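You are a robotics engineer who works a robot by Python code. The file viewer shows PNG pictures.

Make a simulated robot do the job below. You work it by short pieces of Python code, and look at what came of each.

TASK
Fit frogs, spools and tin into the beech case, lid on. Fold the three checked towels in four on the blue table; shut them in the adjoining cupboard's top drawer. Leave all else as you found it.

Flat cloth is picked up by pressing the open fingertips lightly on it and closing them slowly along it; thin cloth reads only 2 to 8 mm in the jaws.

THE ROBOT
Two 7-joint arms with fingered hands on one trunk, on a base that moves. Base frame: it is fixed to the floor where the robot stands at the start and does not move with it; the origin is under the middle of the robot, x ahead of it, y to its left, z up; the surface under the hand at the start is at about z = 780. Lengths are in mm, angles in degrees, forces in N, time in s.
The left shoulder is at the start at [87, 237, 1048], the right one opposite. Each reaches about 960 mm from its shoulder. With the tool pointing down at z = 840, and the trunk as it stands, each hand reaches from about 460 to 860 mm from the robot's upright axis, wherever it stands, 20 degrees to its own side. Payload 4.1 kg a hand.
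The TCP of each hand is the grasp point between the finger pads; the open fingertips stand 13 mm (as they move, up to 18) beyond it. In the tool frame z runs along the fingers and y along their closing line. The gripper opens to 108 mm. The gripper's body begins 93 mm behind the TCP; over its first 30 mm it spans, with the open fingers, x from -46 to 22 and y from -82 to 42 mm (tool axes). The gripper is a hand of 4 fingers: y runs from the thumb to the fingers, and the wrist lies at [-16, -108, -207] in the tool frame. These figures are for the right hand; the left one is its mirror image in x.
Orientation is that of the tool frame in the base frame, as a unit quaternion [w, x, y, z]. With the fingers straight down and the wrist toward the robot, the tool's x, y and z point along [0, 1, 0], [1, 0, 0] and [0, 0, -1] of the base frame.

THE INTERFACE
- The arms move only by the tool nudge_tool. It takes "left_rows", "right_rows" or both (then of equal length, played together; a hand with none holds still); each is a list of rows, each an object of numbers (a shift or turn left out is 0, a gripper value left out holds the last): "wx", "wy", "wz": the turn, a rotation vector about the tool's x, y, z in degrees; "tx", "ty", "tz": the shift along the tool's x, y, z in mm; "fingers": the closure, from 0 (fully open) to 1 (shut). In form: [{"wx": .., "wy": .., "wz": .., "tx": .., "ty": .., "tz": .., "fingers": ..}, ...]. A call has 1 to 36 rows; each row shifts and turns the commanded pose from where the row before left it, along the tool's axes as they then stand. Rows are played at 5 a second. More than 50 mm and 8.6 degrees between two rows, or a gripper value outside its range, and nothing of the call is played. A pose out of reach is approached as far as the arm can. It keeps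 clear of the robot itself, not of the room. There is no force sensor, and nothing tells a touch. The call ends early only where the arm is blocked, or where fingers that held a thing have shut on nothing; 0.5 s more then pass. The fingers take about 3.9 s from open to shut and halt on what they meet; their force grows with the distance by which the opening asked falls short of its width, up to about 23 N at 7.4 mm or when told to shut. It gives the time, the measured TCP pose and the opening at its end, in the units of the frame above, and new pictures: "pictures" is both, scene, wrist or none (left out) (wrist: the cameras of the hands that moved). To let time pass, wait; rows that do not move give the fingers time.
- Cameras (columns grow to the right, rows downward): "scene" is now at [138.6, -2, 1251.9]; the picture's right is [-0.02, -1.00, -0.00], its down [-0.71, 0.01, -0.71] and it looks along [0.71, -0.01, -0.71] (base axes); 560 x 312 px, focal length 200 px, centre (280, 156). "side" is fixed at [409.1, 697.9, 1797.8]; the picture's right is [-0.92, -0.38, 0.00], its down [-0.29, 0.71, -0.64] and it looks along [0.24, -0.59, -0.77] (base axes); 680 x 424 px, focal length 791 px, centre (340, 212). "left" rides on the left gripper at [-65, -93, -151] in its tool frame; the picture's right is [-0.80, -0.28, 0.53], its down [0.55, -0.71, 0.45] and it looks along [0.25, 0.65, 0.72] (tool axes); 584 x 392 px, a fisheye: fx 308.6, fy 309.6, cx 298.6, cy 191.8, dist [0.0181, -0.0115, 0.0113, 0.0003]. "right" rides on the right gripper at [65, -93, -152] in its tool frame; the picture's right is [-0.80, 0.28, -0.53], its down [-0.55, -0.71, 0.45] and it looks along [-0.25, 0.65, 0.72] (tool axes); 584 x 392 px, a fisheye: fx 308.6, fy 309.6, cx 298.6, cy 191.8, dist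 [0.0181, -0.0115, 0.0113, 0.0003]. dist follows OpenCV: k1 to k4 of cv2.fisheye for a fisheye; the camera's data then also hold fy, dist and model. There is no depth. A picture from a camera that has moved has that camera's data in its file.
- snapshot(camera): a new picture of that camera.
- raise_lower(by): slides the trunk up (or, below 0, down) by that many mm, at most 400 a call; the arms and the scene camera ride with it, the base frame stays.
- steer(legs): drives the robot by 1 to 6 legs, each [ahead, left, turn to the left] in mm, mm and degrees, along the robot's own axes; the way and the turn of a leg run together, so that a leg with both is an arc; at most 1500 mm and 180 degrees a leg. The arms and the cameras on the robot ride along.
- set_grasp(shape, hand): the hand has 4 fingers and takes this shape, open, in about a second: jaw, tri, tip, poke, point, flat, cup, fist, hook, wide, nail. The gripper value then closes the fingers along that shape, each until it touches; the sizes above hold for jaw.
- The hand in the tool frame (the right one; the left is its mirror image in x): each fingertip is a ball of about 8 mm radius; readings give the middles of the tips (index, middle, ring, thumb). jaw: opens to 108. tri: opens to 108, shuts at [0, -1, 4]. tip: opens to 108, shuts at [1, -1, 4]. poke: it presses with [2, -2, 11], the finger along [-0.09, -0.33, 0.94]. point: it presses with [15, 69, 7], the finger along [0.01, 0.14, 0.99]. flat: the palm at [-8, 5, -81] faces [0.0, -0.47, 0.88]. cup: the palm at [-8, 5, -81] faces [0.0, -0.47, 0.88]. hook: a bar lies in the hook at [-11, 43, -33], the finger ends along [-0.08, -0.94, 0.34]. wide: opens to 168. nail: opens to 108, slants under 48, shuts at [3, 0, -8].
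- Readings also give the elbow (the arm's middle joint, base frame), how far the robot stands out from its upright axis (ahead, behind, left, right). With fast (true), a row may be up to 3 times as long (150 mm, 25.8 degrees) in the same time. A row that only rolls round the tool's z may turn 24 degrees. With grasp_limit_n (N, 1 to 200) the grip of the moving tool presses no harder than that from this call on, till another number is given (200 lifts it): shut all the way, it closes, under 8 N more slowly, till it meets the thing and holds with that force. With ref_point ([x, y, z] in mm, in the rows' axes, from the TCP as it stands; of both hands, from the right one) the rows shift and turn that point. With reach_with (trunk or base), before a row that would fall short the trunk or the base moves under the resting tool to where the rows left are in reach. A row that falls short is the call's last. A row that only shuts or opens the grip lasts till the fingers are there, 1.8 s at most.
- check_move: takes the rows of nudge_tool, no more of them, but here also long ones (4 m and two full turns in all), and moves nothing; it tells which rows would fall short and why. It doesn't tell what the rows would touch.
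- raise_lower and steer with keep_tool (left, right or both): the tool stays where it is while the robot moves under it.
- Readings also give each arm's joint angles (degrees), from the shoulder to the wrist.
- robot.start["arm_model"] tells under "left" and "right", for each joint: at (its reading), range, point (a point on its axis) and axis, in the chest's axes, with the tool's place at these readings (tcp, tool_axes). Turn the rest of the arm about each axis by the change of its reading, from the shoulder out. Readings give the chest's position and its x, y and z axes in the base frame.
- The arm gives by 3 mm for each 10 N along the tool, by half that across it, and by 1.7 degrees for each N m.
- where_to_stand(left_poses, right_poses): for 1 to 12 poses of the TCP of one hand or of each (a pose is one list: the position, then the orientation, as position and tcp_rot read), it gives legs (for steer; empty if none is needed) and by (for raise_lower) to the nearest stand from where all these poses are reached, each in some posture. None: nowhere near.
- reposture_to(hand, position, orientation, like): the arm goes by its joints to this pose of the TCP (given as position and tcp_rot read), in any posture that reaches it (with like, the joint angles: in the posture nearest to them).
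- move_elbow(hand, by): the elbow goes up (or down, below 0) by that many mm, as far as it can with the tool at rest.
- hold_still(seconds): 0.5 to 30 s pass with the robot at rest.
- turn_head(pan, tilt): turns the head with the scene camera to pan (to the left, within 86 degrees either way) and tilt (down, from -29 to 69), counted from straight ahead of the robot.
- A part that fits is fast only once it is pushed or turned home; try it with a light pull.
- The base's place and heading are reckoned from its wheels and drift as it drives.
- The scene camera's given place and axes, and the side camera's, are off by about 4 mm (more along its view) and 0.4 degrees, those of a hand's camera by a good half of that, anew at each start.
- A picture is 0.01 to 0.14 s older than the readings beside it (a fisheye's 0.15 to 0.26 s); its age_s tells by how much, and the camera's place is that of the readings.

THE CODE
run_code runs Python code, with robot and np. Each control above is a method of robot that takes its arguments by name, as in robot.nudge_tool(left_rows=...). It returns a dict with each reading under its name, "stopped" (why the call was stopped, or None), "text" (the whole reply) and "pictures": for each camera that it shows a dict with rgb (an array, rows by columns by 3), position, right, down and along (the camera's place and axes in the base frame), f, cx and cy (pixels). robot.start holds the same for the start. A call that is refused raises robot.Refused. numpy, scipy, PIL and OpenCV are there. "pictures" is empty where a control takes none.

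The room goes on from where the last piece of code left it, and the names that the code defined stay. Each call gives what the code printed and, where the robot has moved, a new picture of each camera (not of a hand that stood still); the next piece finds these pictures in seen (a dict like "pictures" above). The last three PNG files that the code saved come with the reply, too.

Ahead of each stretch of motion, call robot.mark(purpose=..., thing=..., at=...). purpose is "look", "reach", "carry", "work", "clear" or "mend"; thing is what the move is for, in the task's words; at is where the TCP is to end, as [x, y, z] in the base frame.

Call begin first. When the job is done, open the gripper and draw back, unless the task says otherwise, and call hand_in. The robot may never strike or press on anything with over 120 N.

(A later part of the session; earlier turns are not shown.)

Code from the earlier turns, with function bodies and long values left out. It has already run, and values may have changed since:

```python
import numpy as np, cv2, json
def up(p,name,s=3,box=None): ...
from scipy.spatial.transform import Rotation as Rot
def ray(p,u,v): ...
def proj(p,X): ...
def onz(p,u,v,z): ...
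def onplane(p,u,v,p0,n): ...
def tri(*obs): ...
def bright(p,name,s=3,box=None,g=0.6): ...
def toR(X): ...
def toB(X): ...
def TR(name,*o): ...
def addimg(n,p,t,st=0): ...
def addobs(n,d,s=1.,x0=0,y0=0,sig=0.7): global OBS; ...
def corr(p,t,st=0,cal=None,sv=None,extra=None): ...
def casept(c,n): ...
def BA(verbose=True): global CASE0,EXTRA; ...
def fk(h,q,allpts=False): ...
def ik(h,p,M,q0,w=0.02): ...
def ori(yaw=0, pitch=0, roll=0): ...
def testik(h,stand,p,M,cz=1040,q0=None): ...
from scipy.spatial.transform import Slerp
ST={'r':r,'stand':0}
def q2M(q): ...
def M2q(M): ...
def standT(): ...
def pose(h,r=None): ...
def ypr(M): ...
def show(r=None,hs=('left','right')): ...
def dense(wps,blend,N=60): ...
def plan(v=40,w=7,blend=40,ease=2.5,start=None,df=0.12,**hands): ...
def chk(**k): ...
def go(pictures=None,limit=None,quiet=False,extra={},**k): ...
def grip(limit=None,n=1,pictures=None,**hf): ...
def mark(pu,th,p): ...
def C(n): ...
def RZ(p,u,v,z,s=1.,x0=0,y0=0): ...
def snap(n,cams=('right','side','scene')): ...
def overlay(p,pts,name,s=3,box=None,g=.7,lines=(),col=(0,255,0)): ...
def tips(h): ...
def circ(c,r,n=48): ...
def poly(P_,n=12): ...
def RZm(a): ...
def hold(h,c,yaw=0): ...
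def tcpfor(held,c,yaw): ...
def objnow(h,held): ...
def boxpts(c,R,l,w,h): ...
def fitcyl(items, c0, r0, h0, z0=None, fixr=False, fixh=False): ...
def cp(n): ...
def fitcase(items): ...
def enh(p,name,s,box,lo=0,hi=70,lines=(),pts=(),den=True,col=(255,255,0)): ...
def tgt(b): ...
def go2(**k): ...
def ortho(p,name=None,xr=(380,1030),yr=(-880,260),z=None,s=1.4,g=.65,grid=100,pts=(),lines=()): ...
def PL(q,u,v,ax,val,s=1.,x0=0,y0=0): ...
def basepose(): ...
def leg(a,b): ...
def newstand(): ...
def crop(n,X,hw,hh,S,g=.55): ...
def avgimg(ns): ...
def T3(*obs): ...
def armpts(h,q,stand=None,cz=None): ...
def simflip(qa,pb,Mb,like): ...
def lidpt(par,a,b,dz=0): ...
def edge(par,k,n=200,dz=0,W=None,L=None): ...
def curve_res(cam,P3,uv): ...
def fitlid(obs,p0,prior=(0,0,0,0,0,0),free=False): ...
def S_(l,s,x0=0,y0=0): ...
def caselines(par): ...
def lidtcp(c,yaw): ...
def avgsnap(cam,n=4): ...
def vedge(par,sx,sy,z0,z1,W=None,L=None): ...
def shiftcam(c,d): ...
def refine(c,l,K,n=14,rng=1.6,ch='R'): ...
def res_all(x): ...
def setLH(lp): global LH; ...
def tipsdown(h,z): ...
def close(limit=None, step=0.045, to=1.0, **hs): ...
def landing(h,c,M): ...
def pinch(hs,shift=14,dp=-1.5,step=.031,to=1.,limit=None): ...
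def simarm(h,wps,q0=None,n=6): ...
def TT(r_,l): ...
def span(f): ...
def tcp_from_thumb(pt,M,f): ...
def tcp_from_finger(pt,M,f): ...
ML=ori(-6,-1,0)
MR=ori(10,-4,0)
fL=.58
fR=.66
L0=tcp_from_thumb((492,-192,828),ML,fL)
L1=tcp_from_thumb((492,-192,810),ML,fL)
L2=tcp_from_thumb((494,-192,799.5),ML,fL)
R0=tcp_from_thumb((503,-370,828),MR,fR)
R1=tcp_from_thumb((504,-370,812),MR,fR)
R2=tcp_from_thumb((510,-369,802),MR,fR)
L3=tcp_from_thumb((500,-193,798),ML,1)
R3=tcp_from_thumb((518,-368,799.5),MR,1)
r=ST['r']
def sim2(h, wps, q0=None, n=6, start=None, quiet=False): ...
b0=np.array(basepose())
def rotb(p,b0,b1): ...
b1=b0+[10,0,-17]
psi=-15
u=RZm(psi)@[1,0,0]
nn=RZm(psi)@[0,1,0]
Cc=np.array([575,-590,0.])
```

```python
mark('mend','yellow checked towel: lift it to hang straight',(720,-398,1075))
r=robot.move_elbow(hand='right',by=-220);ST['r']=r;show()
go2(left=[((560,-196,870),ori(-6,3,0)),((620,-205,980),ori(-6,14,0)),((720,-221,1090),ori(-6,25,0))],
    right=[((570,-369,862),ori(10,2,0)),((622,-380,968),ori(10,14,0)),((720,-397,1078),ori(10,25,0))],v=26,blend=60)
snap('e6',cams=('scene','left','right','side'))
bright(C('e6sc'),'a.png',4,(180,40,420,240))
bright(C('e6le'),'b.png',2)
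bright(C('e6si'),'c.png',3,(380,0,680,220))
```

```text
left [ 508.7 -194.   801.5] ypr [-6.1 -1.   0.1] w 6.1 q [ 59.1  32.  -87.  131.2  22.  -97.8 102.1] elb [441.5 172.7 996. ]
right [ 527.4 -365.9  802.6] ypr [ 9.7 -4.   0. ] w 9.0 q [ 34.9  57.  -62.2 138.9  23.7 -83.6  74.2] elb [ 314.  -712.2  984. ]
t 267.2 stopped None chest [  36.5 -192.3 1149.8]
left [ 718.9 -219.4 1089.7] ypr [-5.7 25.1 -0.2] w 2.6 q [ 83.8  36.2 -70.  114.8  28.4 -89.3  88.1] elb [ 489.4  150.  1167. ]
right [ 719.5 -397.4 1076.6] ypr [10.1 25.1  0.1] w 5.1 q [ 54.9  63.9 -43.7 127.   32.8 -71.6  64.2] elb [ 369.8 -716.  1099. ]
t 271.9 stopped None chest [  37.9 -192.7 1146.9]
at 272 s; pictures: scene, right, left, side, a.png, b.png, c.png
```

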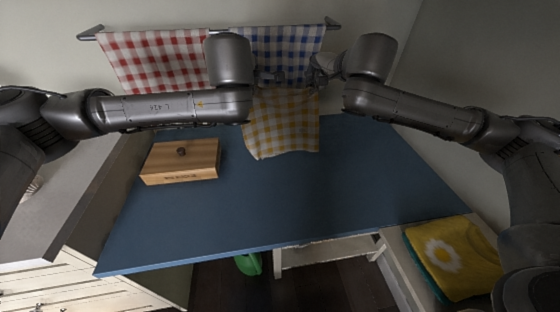

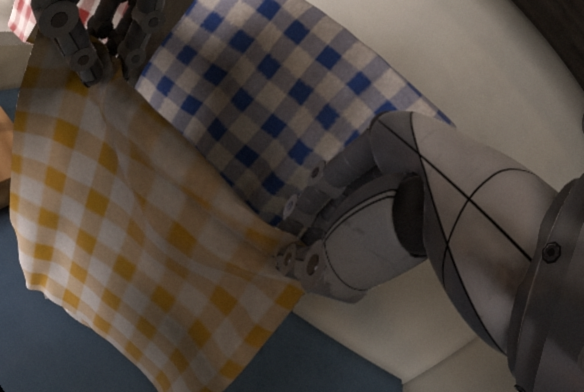

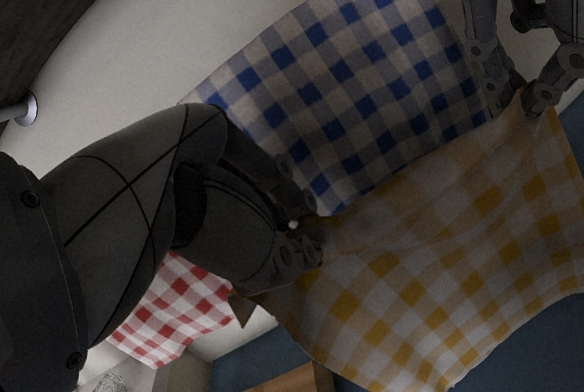

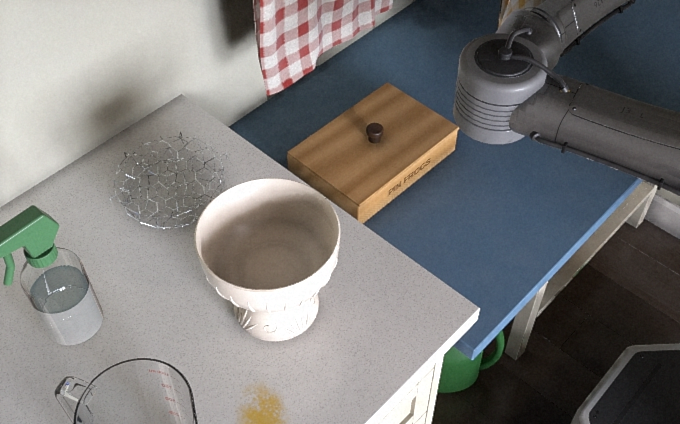

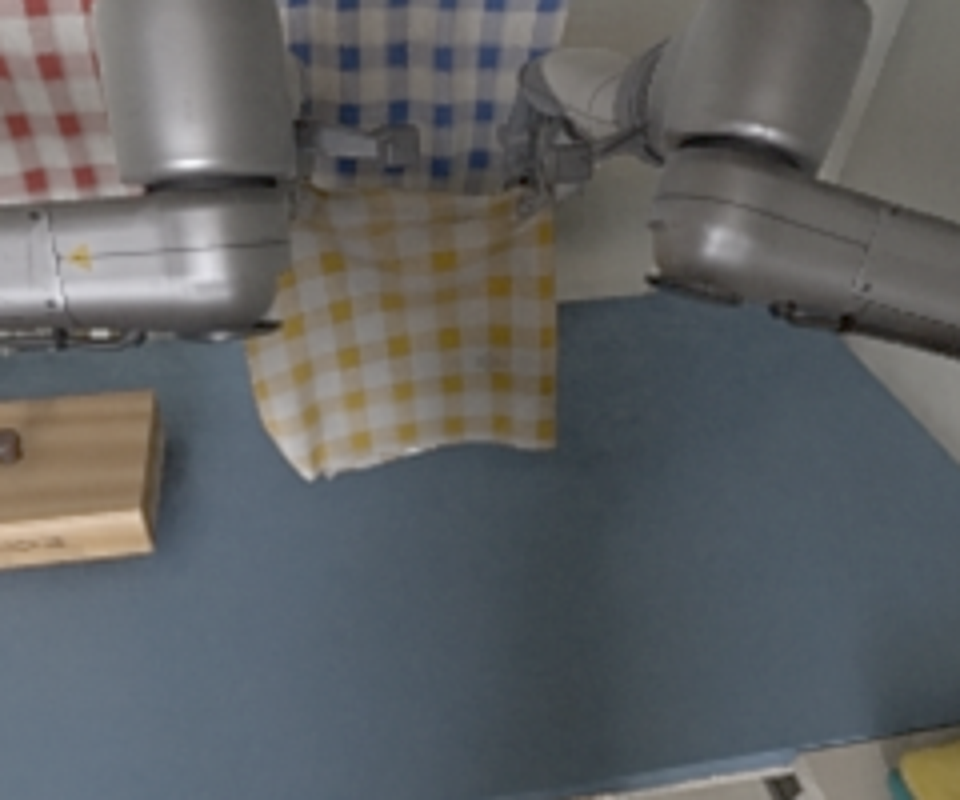

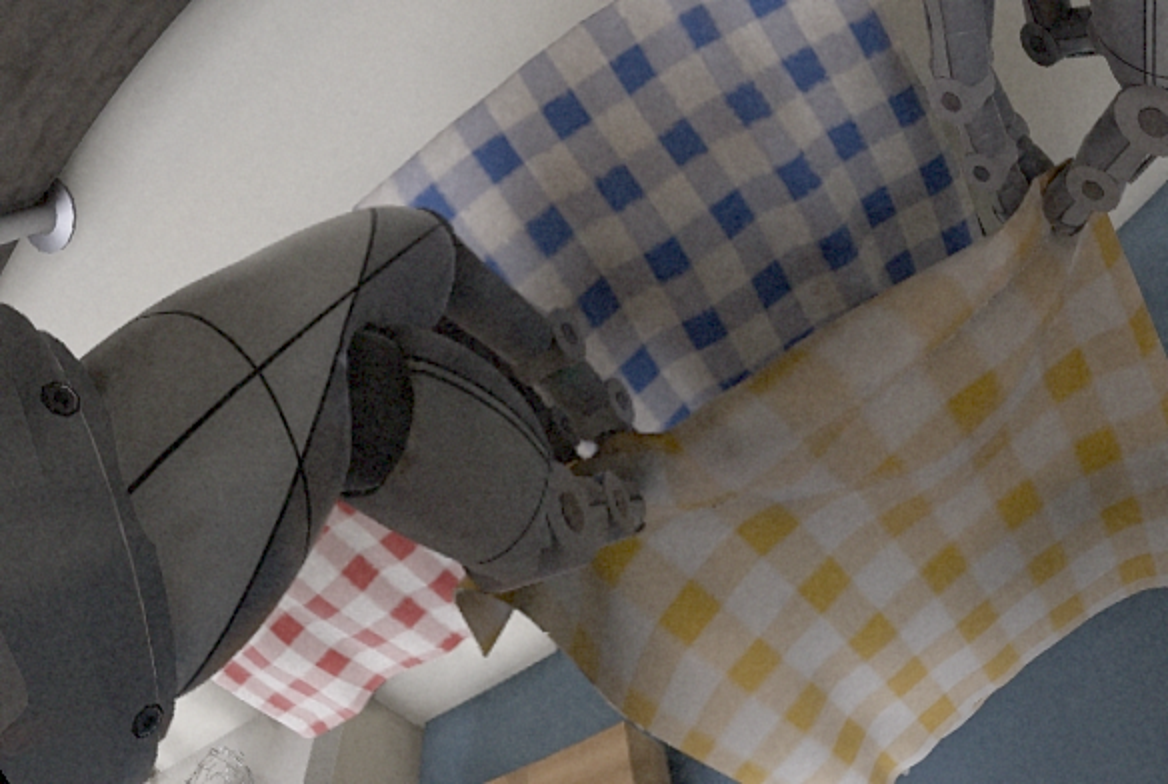

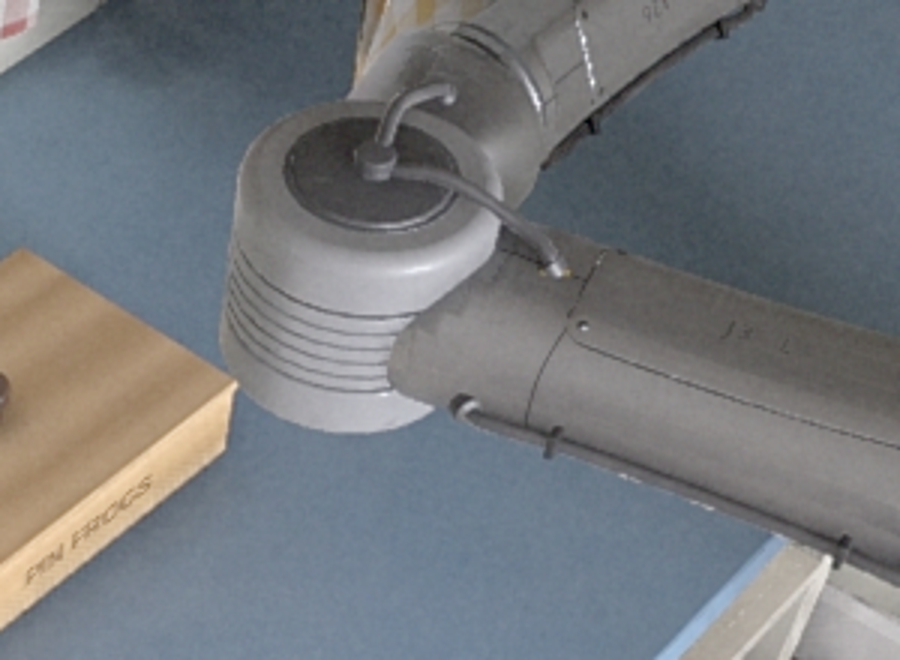

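```python
bright(C('e6ri'),'a.png',3,(0,20,340,392))
bright(C('e6sc'),'b.png',10,(232,80,330,170))
bright(C('e6le'),'c.png',3,(220,60,584,392))
S=lambda u_,v_:('e6sc',u_,v_,4,180,40)
print(T3(S(312,483),('e6ri',28,288,1,0,0),('e6le',900,780,2,0,0)))
print(T3(S(406,432),('e6ri',101,325,1,0,0),('e6le',1000,662,2,0,0)))
print(T3(S(453,427),('e6ri',131,352,1,0,0),('e6le',1067,610,2,0,0)))
print(T3(S(501,427),('e6ri',161,378,1,0,0),('e6le',1137,570,2,0,0)))
```

```text
(array([ 701.5, -219.5,  826.5]), [6.2, 7.5, 13.1])
(array([ 718.7, -308.4,  857.1]), [2.4, 2.1, 3.9])
(array([ 713.8, -351.7,  862.9]), [3.0, 2.7, 5.6])
(array([ 703.9, -393. ,  867. ]), [3.3, 4.1, 5.1])
at 272 s; pictures: a.png, b.png, c.png
```

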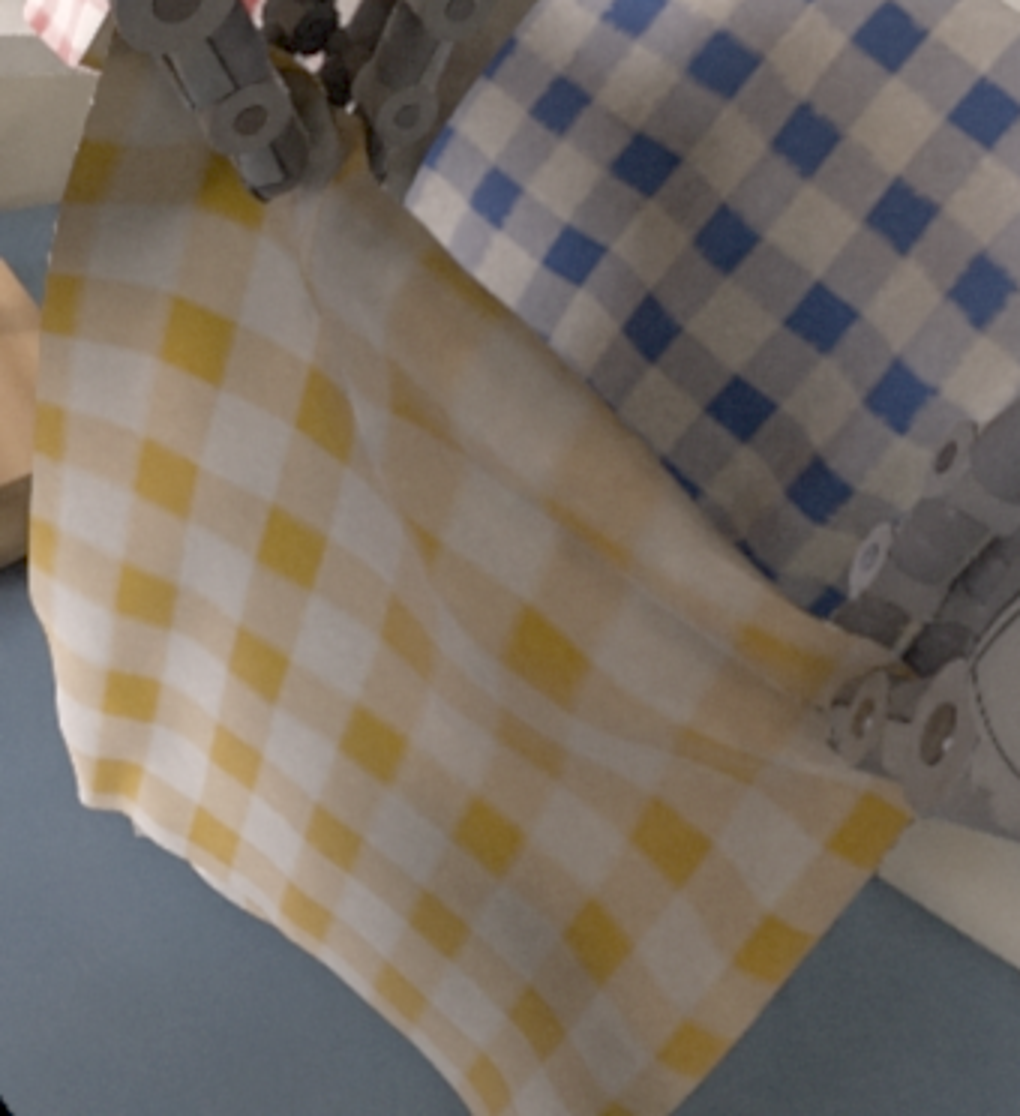

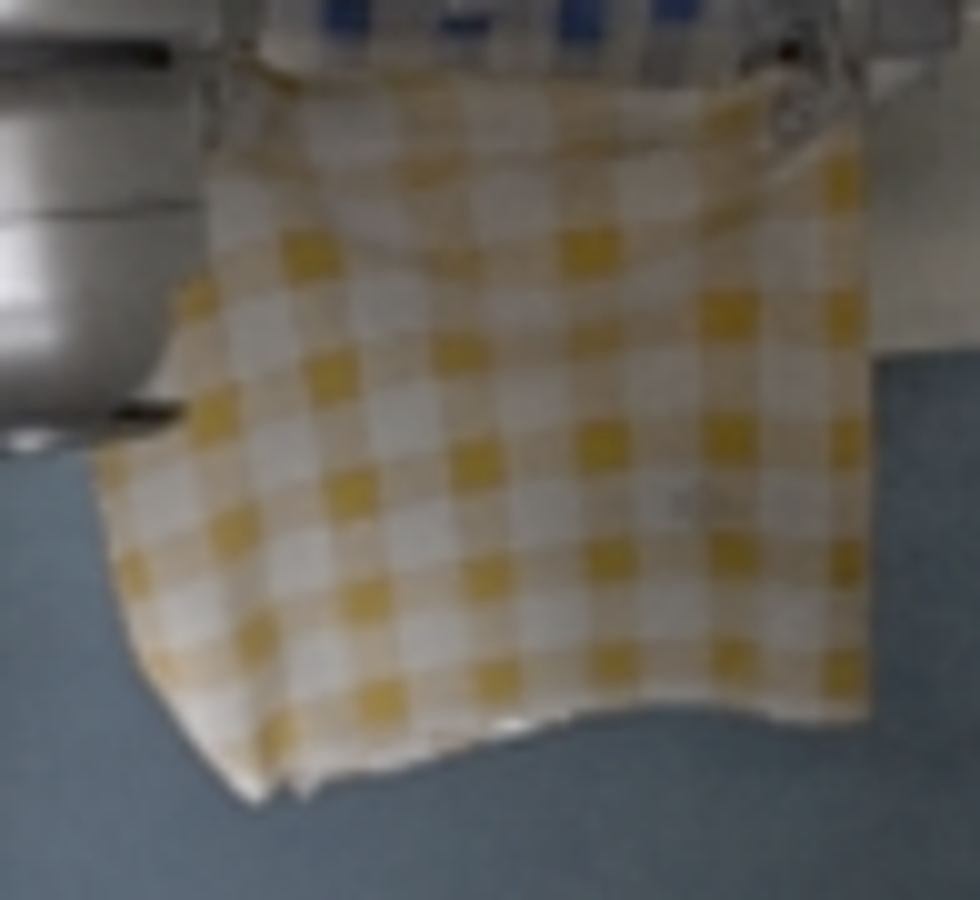

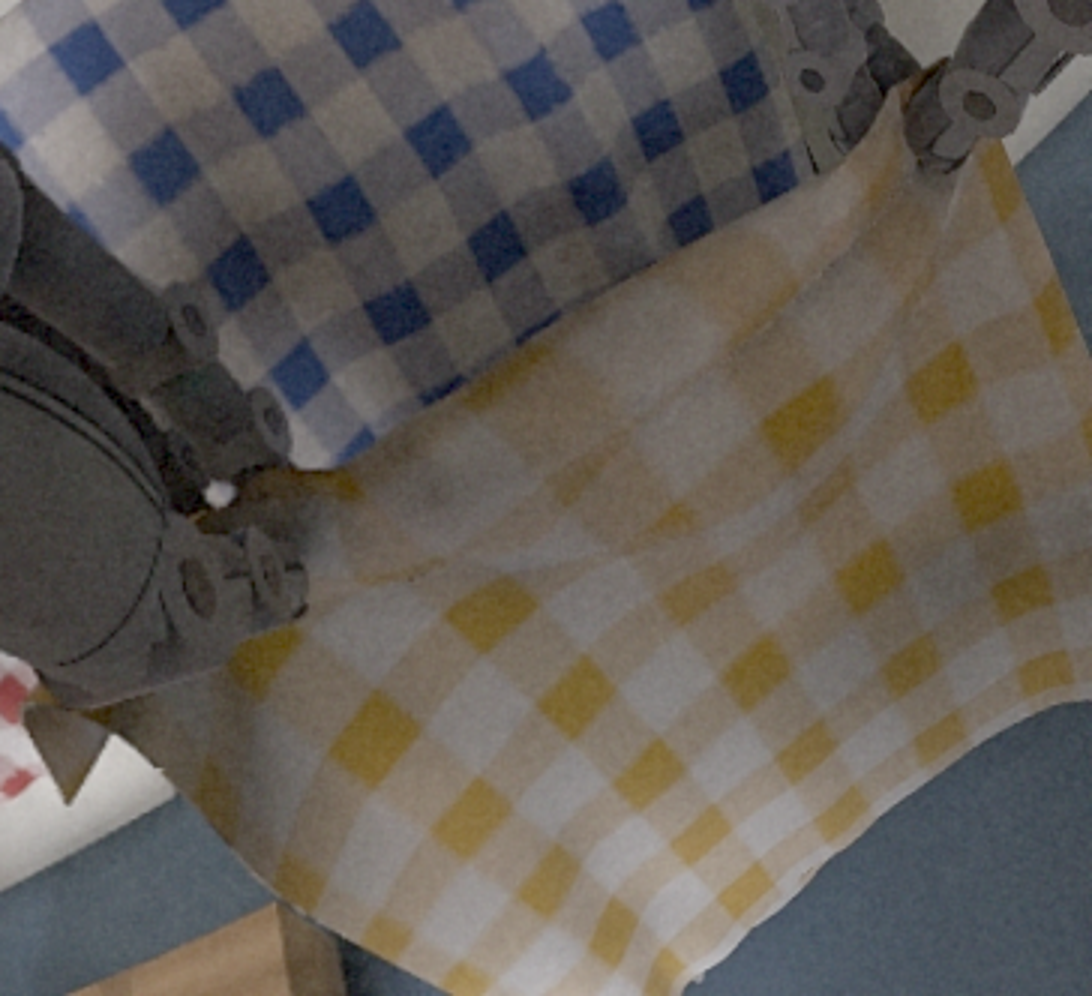

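```python
b1=np.array([42,-150,-17.]);Cc=np.array([580,-590,0.])
mark('carry','yellow checked towel',Cc+[0,0,860])
r=robot.steer(legs=[leg(basepose(),b1)]);ST['r']=r;newstand();print(basepose());show()
def pair(s,zL,dz,ds,pitch,C_=None,half=88.5):
    C_=Cc if C_ is None else C_
    return (C_+u*s+nn*half+[0,0,zL],ori(psi-6,pitch,0)),(C_+u*(s+ds)-nn*half+[0,0,zL-dz],ori(psi+10,pitch,0))
P=[pair(205,1060,26,0,25),pair(135,1012,26,0,22),pair(-10,905,24,8,5),pair(-95,874,20,14,-3)]
for h,i in(('left',0),('right',1)): simarm(h,[x[i] for x in P])
```

```text
[  41.1 -150.1  -17. ]
left [ 686.2 -380.8 1089.5] ypr [-23.   25.   -0.2] w 2.6 q [ 83.8  36.2 -70.  114.9  28.3 -89.4  88.1] elb [ 581.2   38.  1166. ]
right [ 633.2 -551.5 1077. ] ypr [-7.7 25.   0.2] w 4.8 q [ 54.9  63.7 -43.6 127.   32.7 -72.   64.6] elb [ 203.6 -751.1 1098. ]
t 274.2 stopped None chest [  45.9 -151.6 1146.9]
left [ 801. -558. 1060.] q [ 92.   8. -77.  55.  32. -63.  79.] e 0.0 el [ 524. -155. 1164.] wr [ 634. -476. 1202.]
left [ 733. -539. 1012.] q [ 87.  12. -77.  74.  28. -74.  86.] e 0.0 el [ 541. -122. 1137.] wr [ 573. -461. 1163.]
left [ 593. -502.  905.] q [ 78.  11. -77.  93.  35. -90.  93.] e 0.0 el [ 539. -106. 1078.] wr [ 482. -442. 1102.]
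left [ 511. -480.  874.] q [ 74.   9. -76. 102.  39. -98.  98.] e 0.0 el [ 530. -106. 1050.] wr [ 426. -430. 1086.]
right [ 755. -729. 1034.] q [ 59.  60. -47.  85.  51. -42.  33.] e 0.0 el [ 234. -738. 1103.] wr [ 569. -728. 1176.]
right [ 687. -710.  986.] q [ 49.  66. -45. 100.  44. -44.  42.] e 0.0 el [ 175. -759. 1082.] wr [ 509. -711. 1137.]
right [ 555. -675.  881.] q [ 38.  75. -48. 117.  47. -52.  48.] e 0.0 el [ 100. -777. 1087.] wr [ 428. -680. 1078.]
right [ 479. -655.  854.] q [ 33.  80. -49. 126.  49. -56.  51.] e 0.0 el [  63. -783. 1106.] wr [ 381. -662. 1066.]
at 274 s; pictures: scene, right, left, side
```

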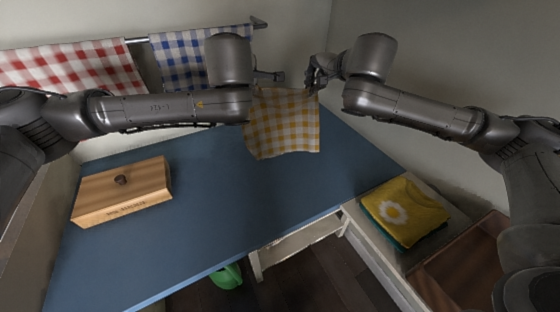

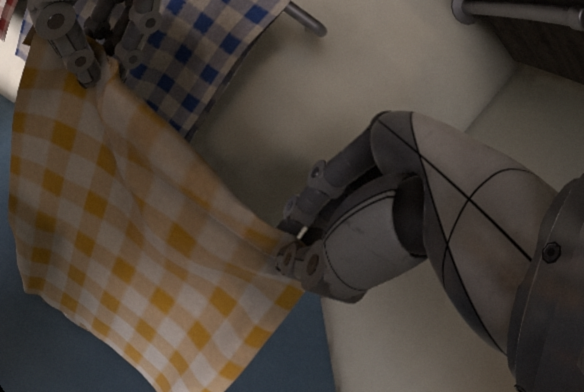

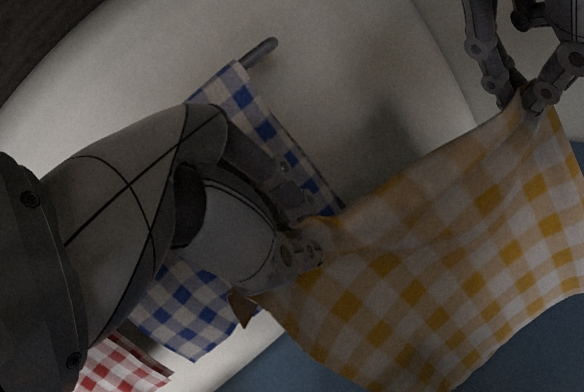

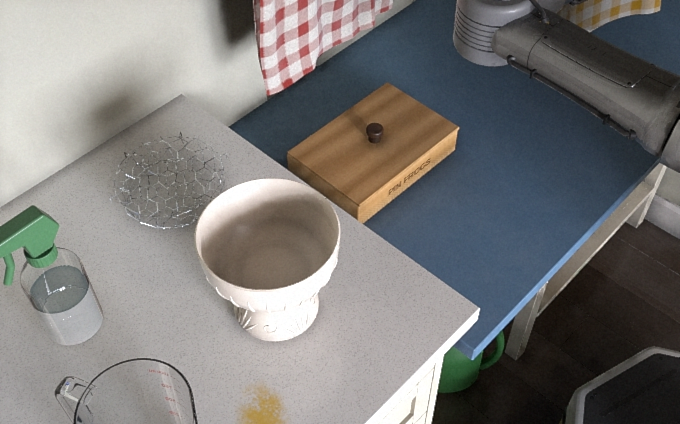

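```python
go2(left=[x[0] for x in P],right=[x[1] for x in P],v=[36,26,26,22],blend=35)
snap('e7',cams=('scene','left','right'))
bright(C('e7sc'),'a.png',5,(200,100,380,240))
bright(C('e7le'),'b.png',2)
bright(C('e7ri'),'c.png',2)
```

```text
left [ 511.7 -479.6  873.7] ypr [-20.9  -2.7   0.2] w 2.6 q [ 76.7  10.3 -78.3 103.3  40.9 -96.6 100.8] elb [ 533.9 -104.5 1064. ]
right [ 479.1 -654.3  854.2] ypr [-4.9 -2.9 -0.2] w 4.2 q [ 33.   81.5 -49.  127.5  48.1 -55.4  52.3] elb [  60.7 -782.9 1110. ]
t 280.4 stopped None chest [  44.9 -152.7 1147.3]
at 280 s; pictures: scene, right, left, side, a.png, b.png, c.png
```

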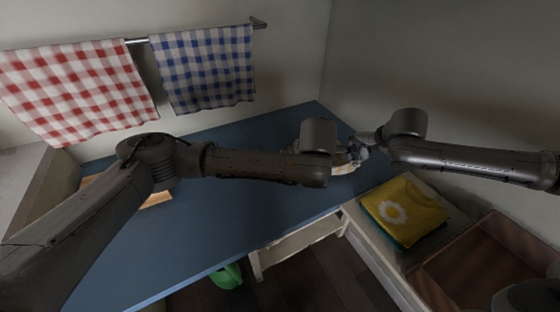

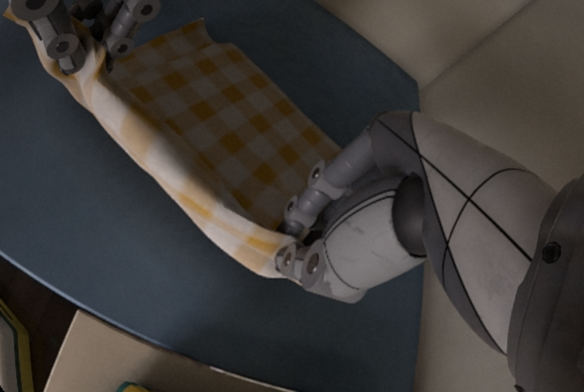

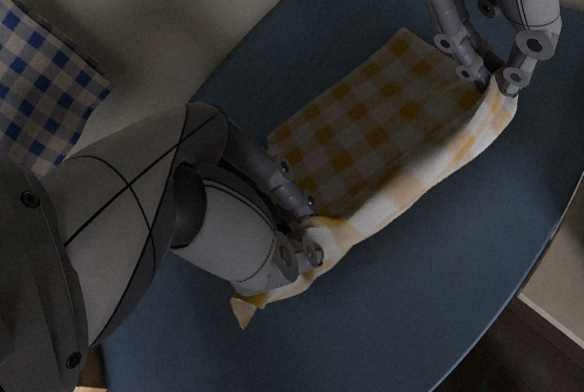

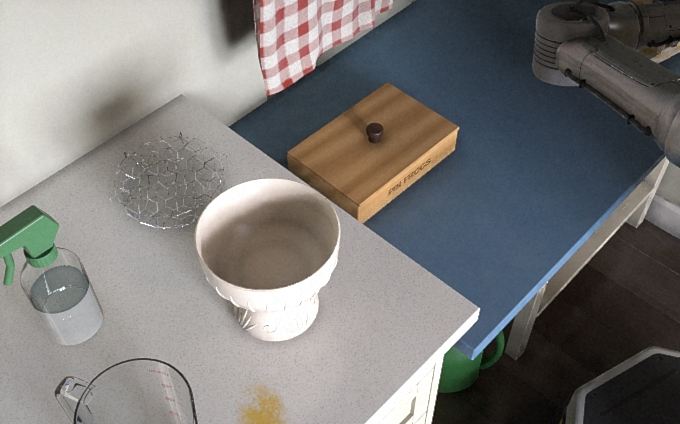

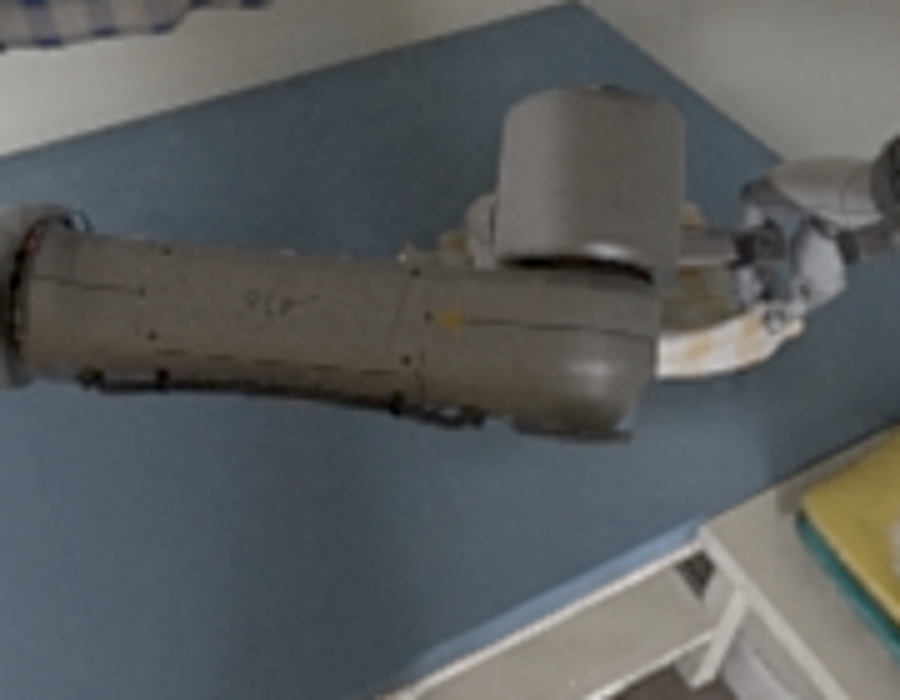

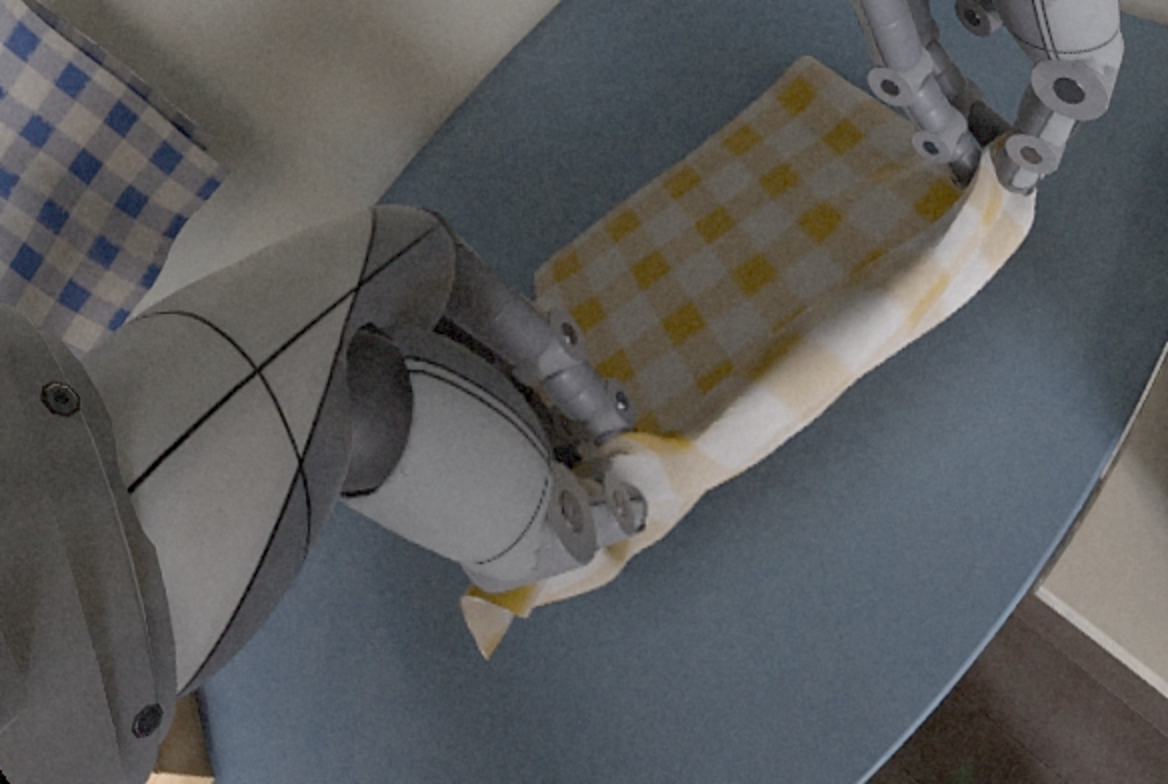

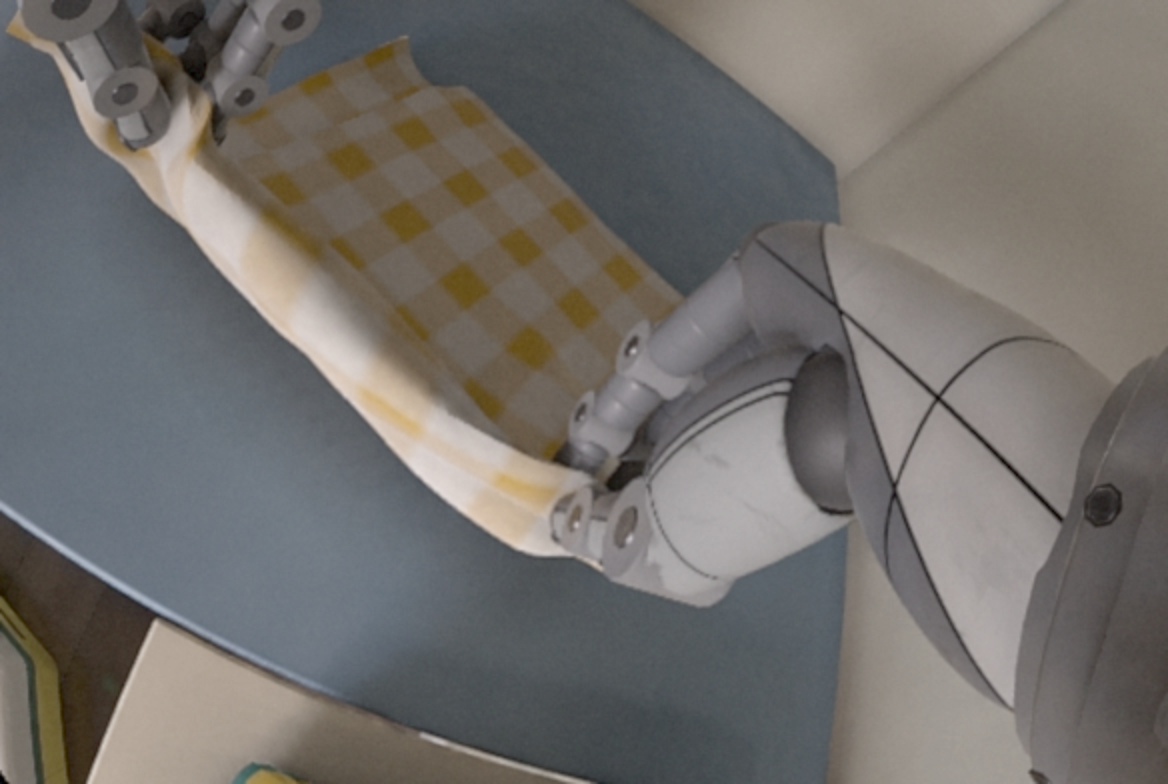

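```python
ortho(avgsnap('right'),'a.png',xr=(460,740),yr=(-760,-400),z=791,s=3,grid=40,g=.5)
ortho(avgsnap('left'),'b.png',xr=(460,740),yr=(-760,-400),z=791,s=3,grid=40,g=.5)
bright(avgsnap('right'),'c.png',4,(0,0,340,290),g=.5)
```

```text
Traceback (most recent call last):
  File "code147", line 1, in <module>
    ortho(avgsnap('right'),'a.png',xr=(460,740),yr=(-760,-400),z=791,s=3,grid=40,g=.5)
    ~~~~~^^^^^^^^^^^^^^^^^^^^^^^^^^^^^^^^^^^^^^^^^^^^^^^^^^^^^^^^^^^^^^^^^^^^^^^^^^^^^
  File "code52", line 7, in ortho
    B=toB(G.reshape(-1,3)); uv=proj(p,B).reshape(len(X),len(Y),2).astype(np.float32)-.5
                               ~~~~^^^^^
  File "code2", line 18, in proj
    X=np.asarray(X,float); d=X-np.array(p['position'])
                                        ~^^^^^^^^^^^^
IndexError: only integers, slices (`:`), ellipsis (`...`), numpy.newaxis (`None`) and integer or boolean arrays are valid indices
at 280 s; pictures: none, as the robot has not moved
```

```python
ortho(C('e7ri'),'a.png',xr=(460,740),yr=(-760,-400),z=791,s=3,grid=40,g=.5)
ortho(C('e7le'),'b.png',xr=(460,740),yr=(-760,-400),z=791,s=3,grid=40,g=.5)
bright(C('e7ri'),'c.png',4,(0,0,340,290),g=.5)
```

```text
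at 280 s; pictures: a.png, b.png, c.png
```

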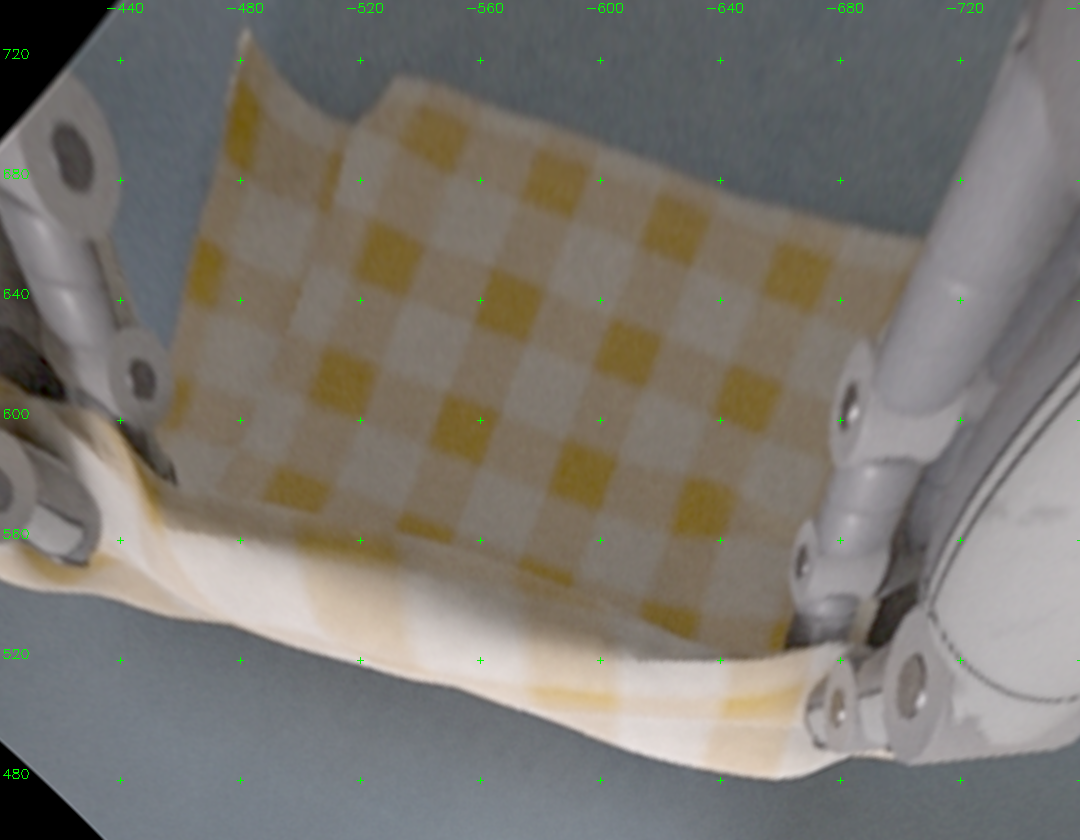

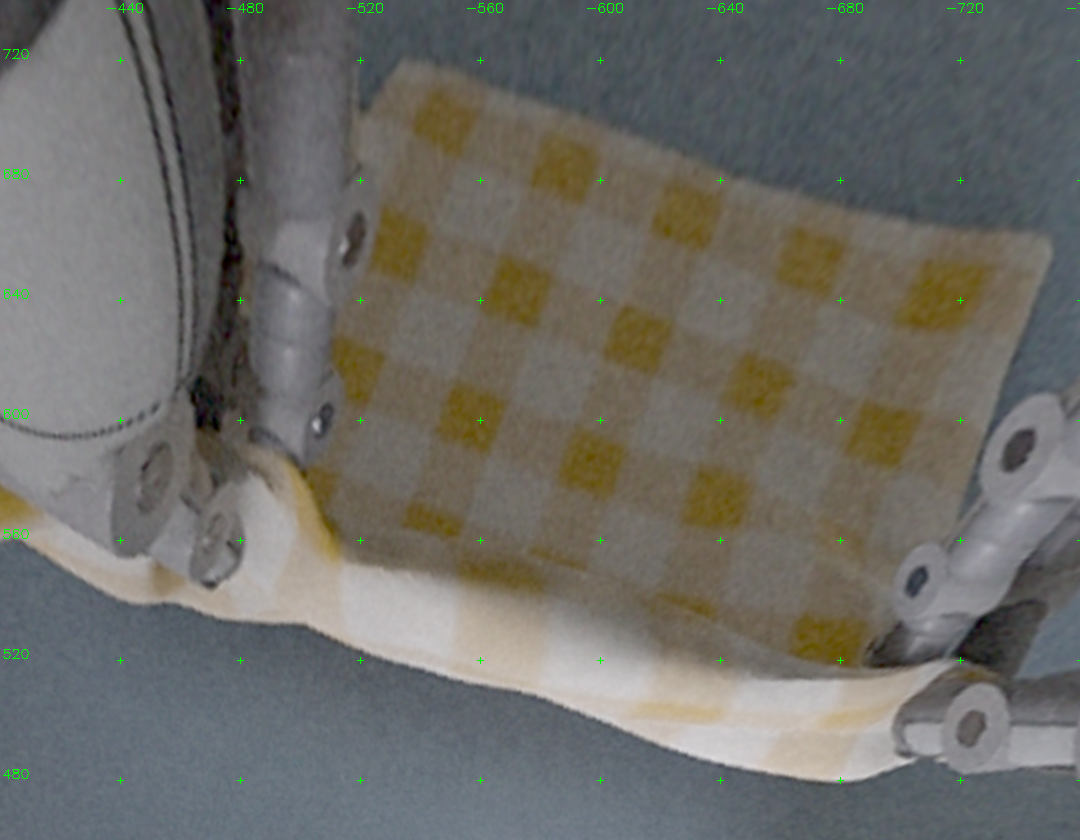

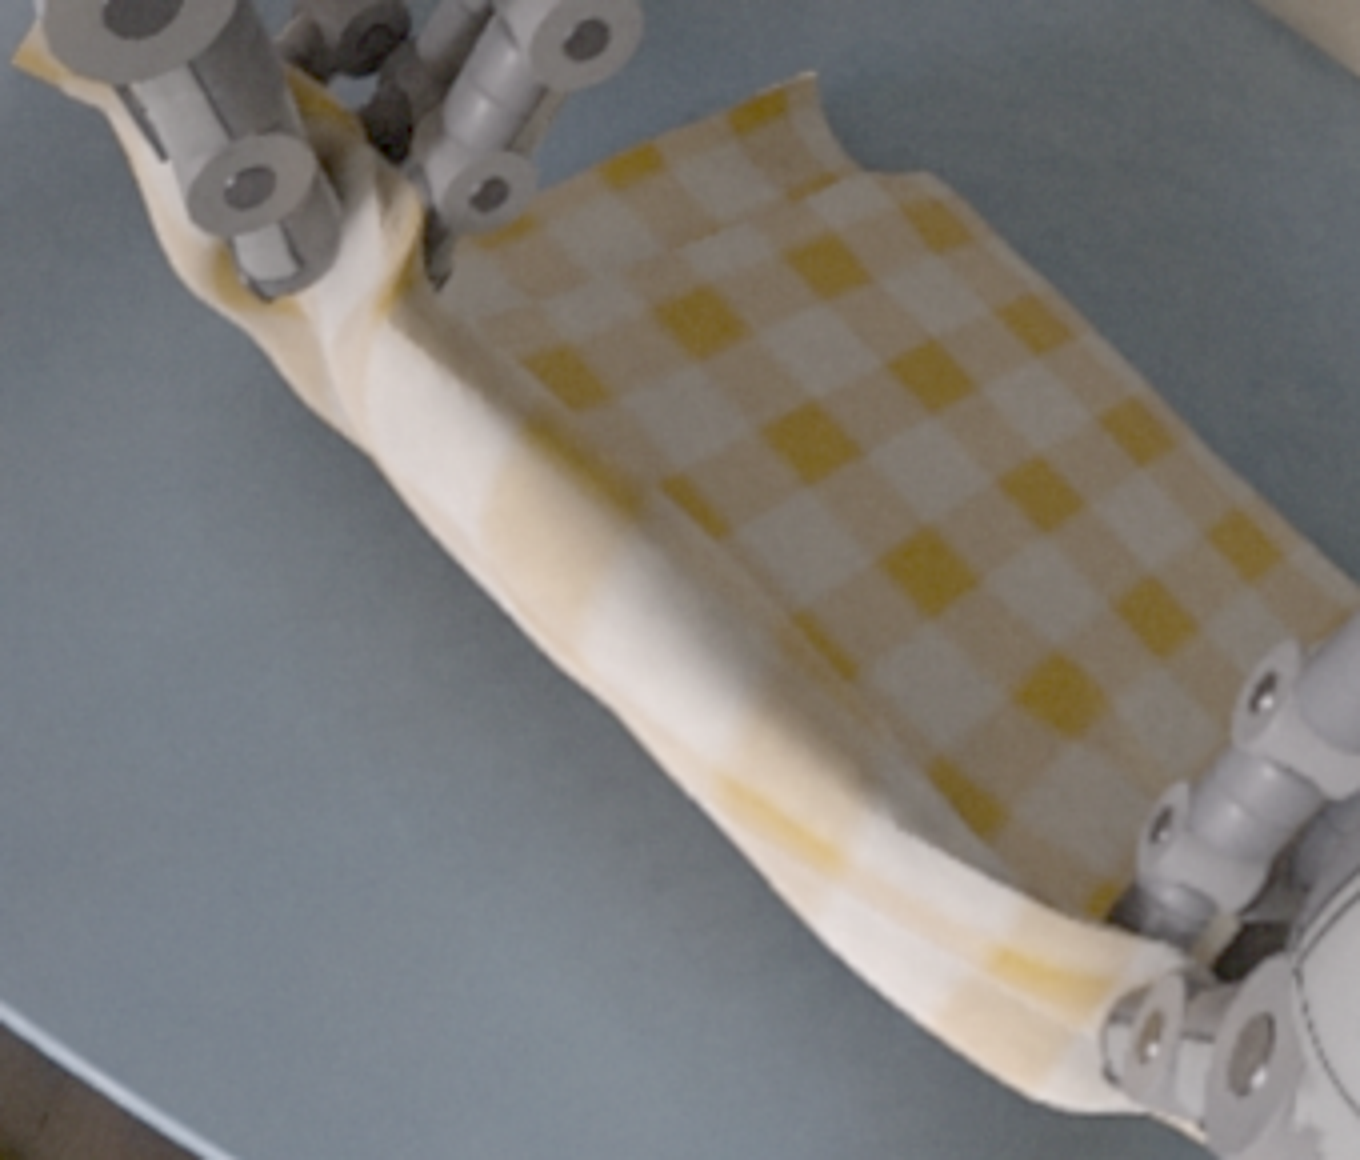

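```python
def SN(s,n,z): return Cc+u*s+nn*n+[0,0,z]
mark('work','fold the yellow checked towel',SN(33,-101,812))
go2(left=[(SN(-50,84,882),ori(psi-6,18,0)),(SN(42,76,858),ori(psi-8,30,0))],
    right=[(SN(-55,-93,872),ori(psi+10,18,0)),(SN(17,-100,856),ori(psi+6,30,0))],v=18,w=5,blend=30)
snap('e8',cams=('scene','left','right'))
bright(C('e8sc'),'a.png',6,(260,110,400,200),g=.5)
bright(C('e8le'),'b.png',3,(200,0,584,392),g=.5)
bright(C('e8ri'),'c.png',3,(0,0,384,392),g=.5)
```

```text
left [ 639.9 -527.8  857.2] ypr [-23.3  29.6  -0.1] w 2.2 q [ 77.7   9.5 -95.6  85.4   7.7 -79.8 109.8] elb [ 531.2 -108.7 1060. ]
right [ 570.5 -691.3  855.9] ypr [-9.5 29.7  0.4] w 3.2 q [ 14.4  63.3 -33.  113.1   3.3 -35.7  64.5] elb [  40.3 -742.5  975. ]
t 283.3 stopped None chest [  44.9 -152.7 1147.2]
at 284 s; pictures: scene, right, left, side, a.png, b.png, c.png
```

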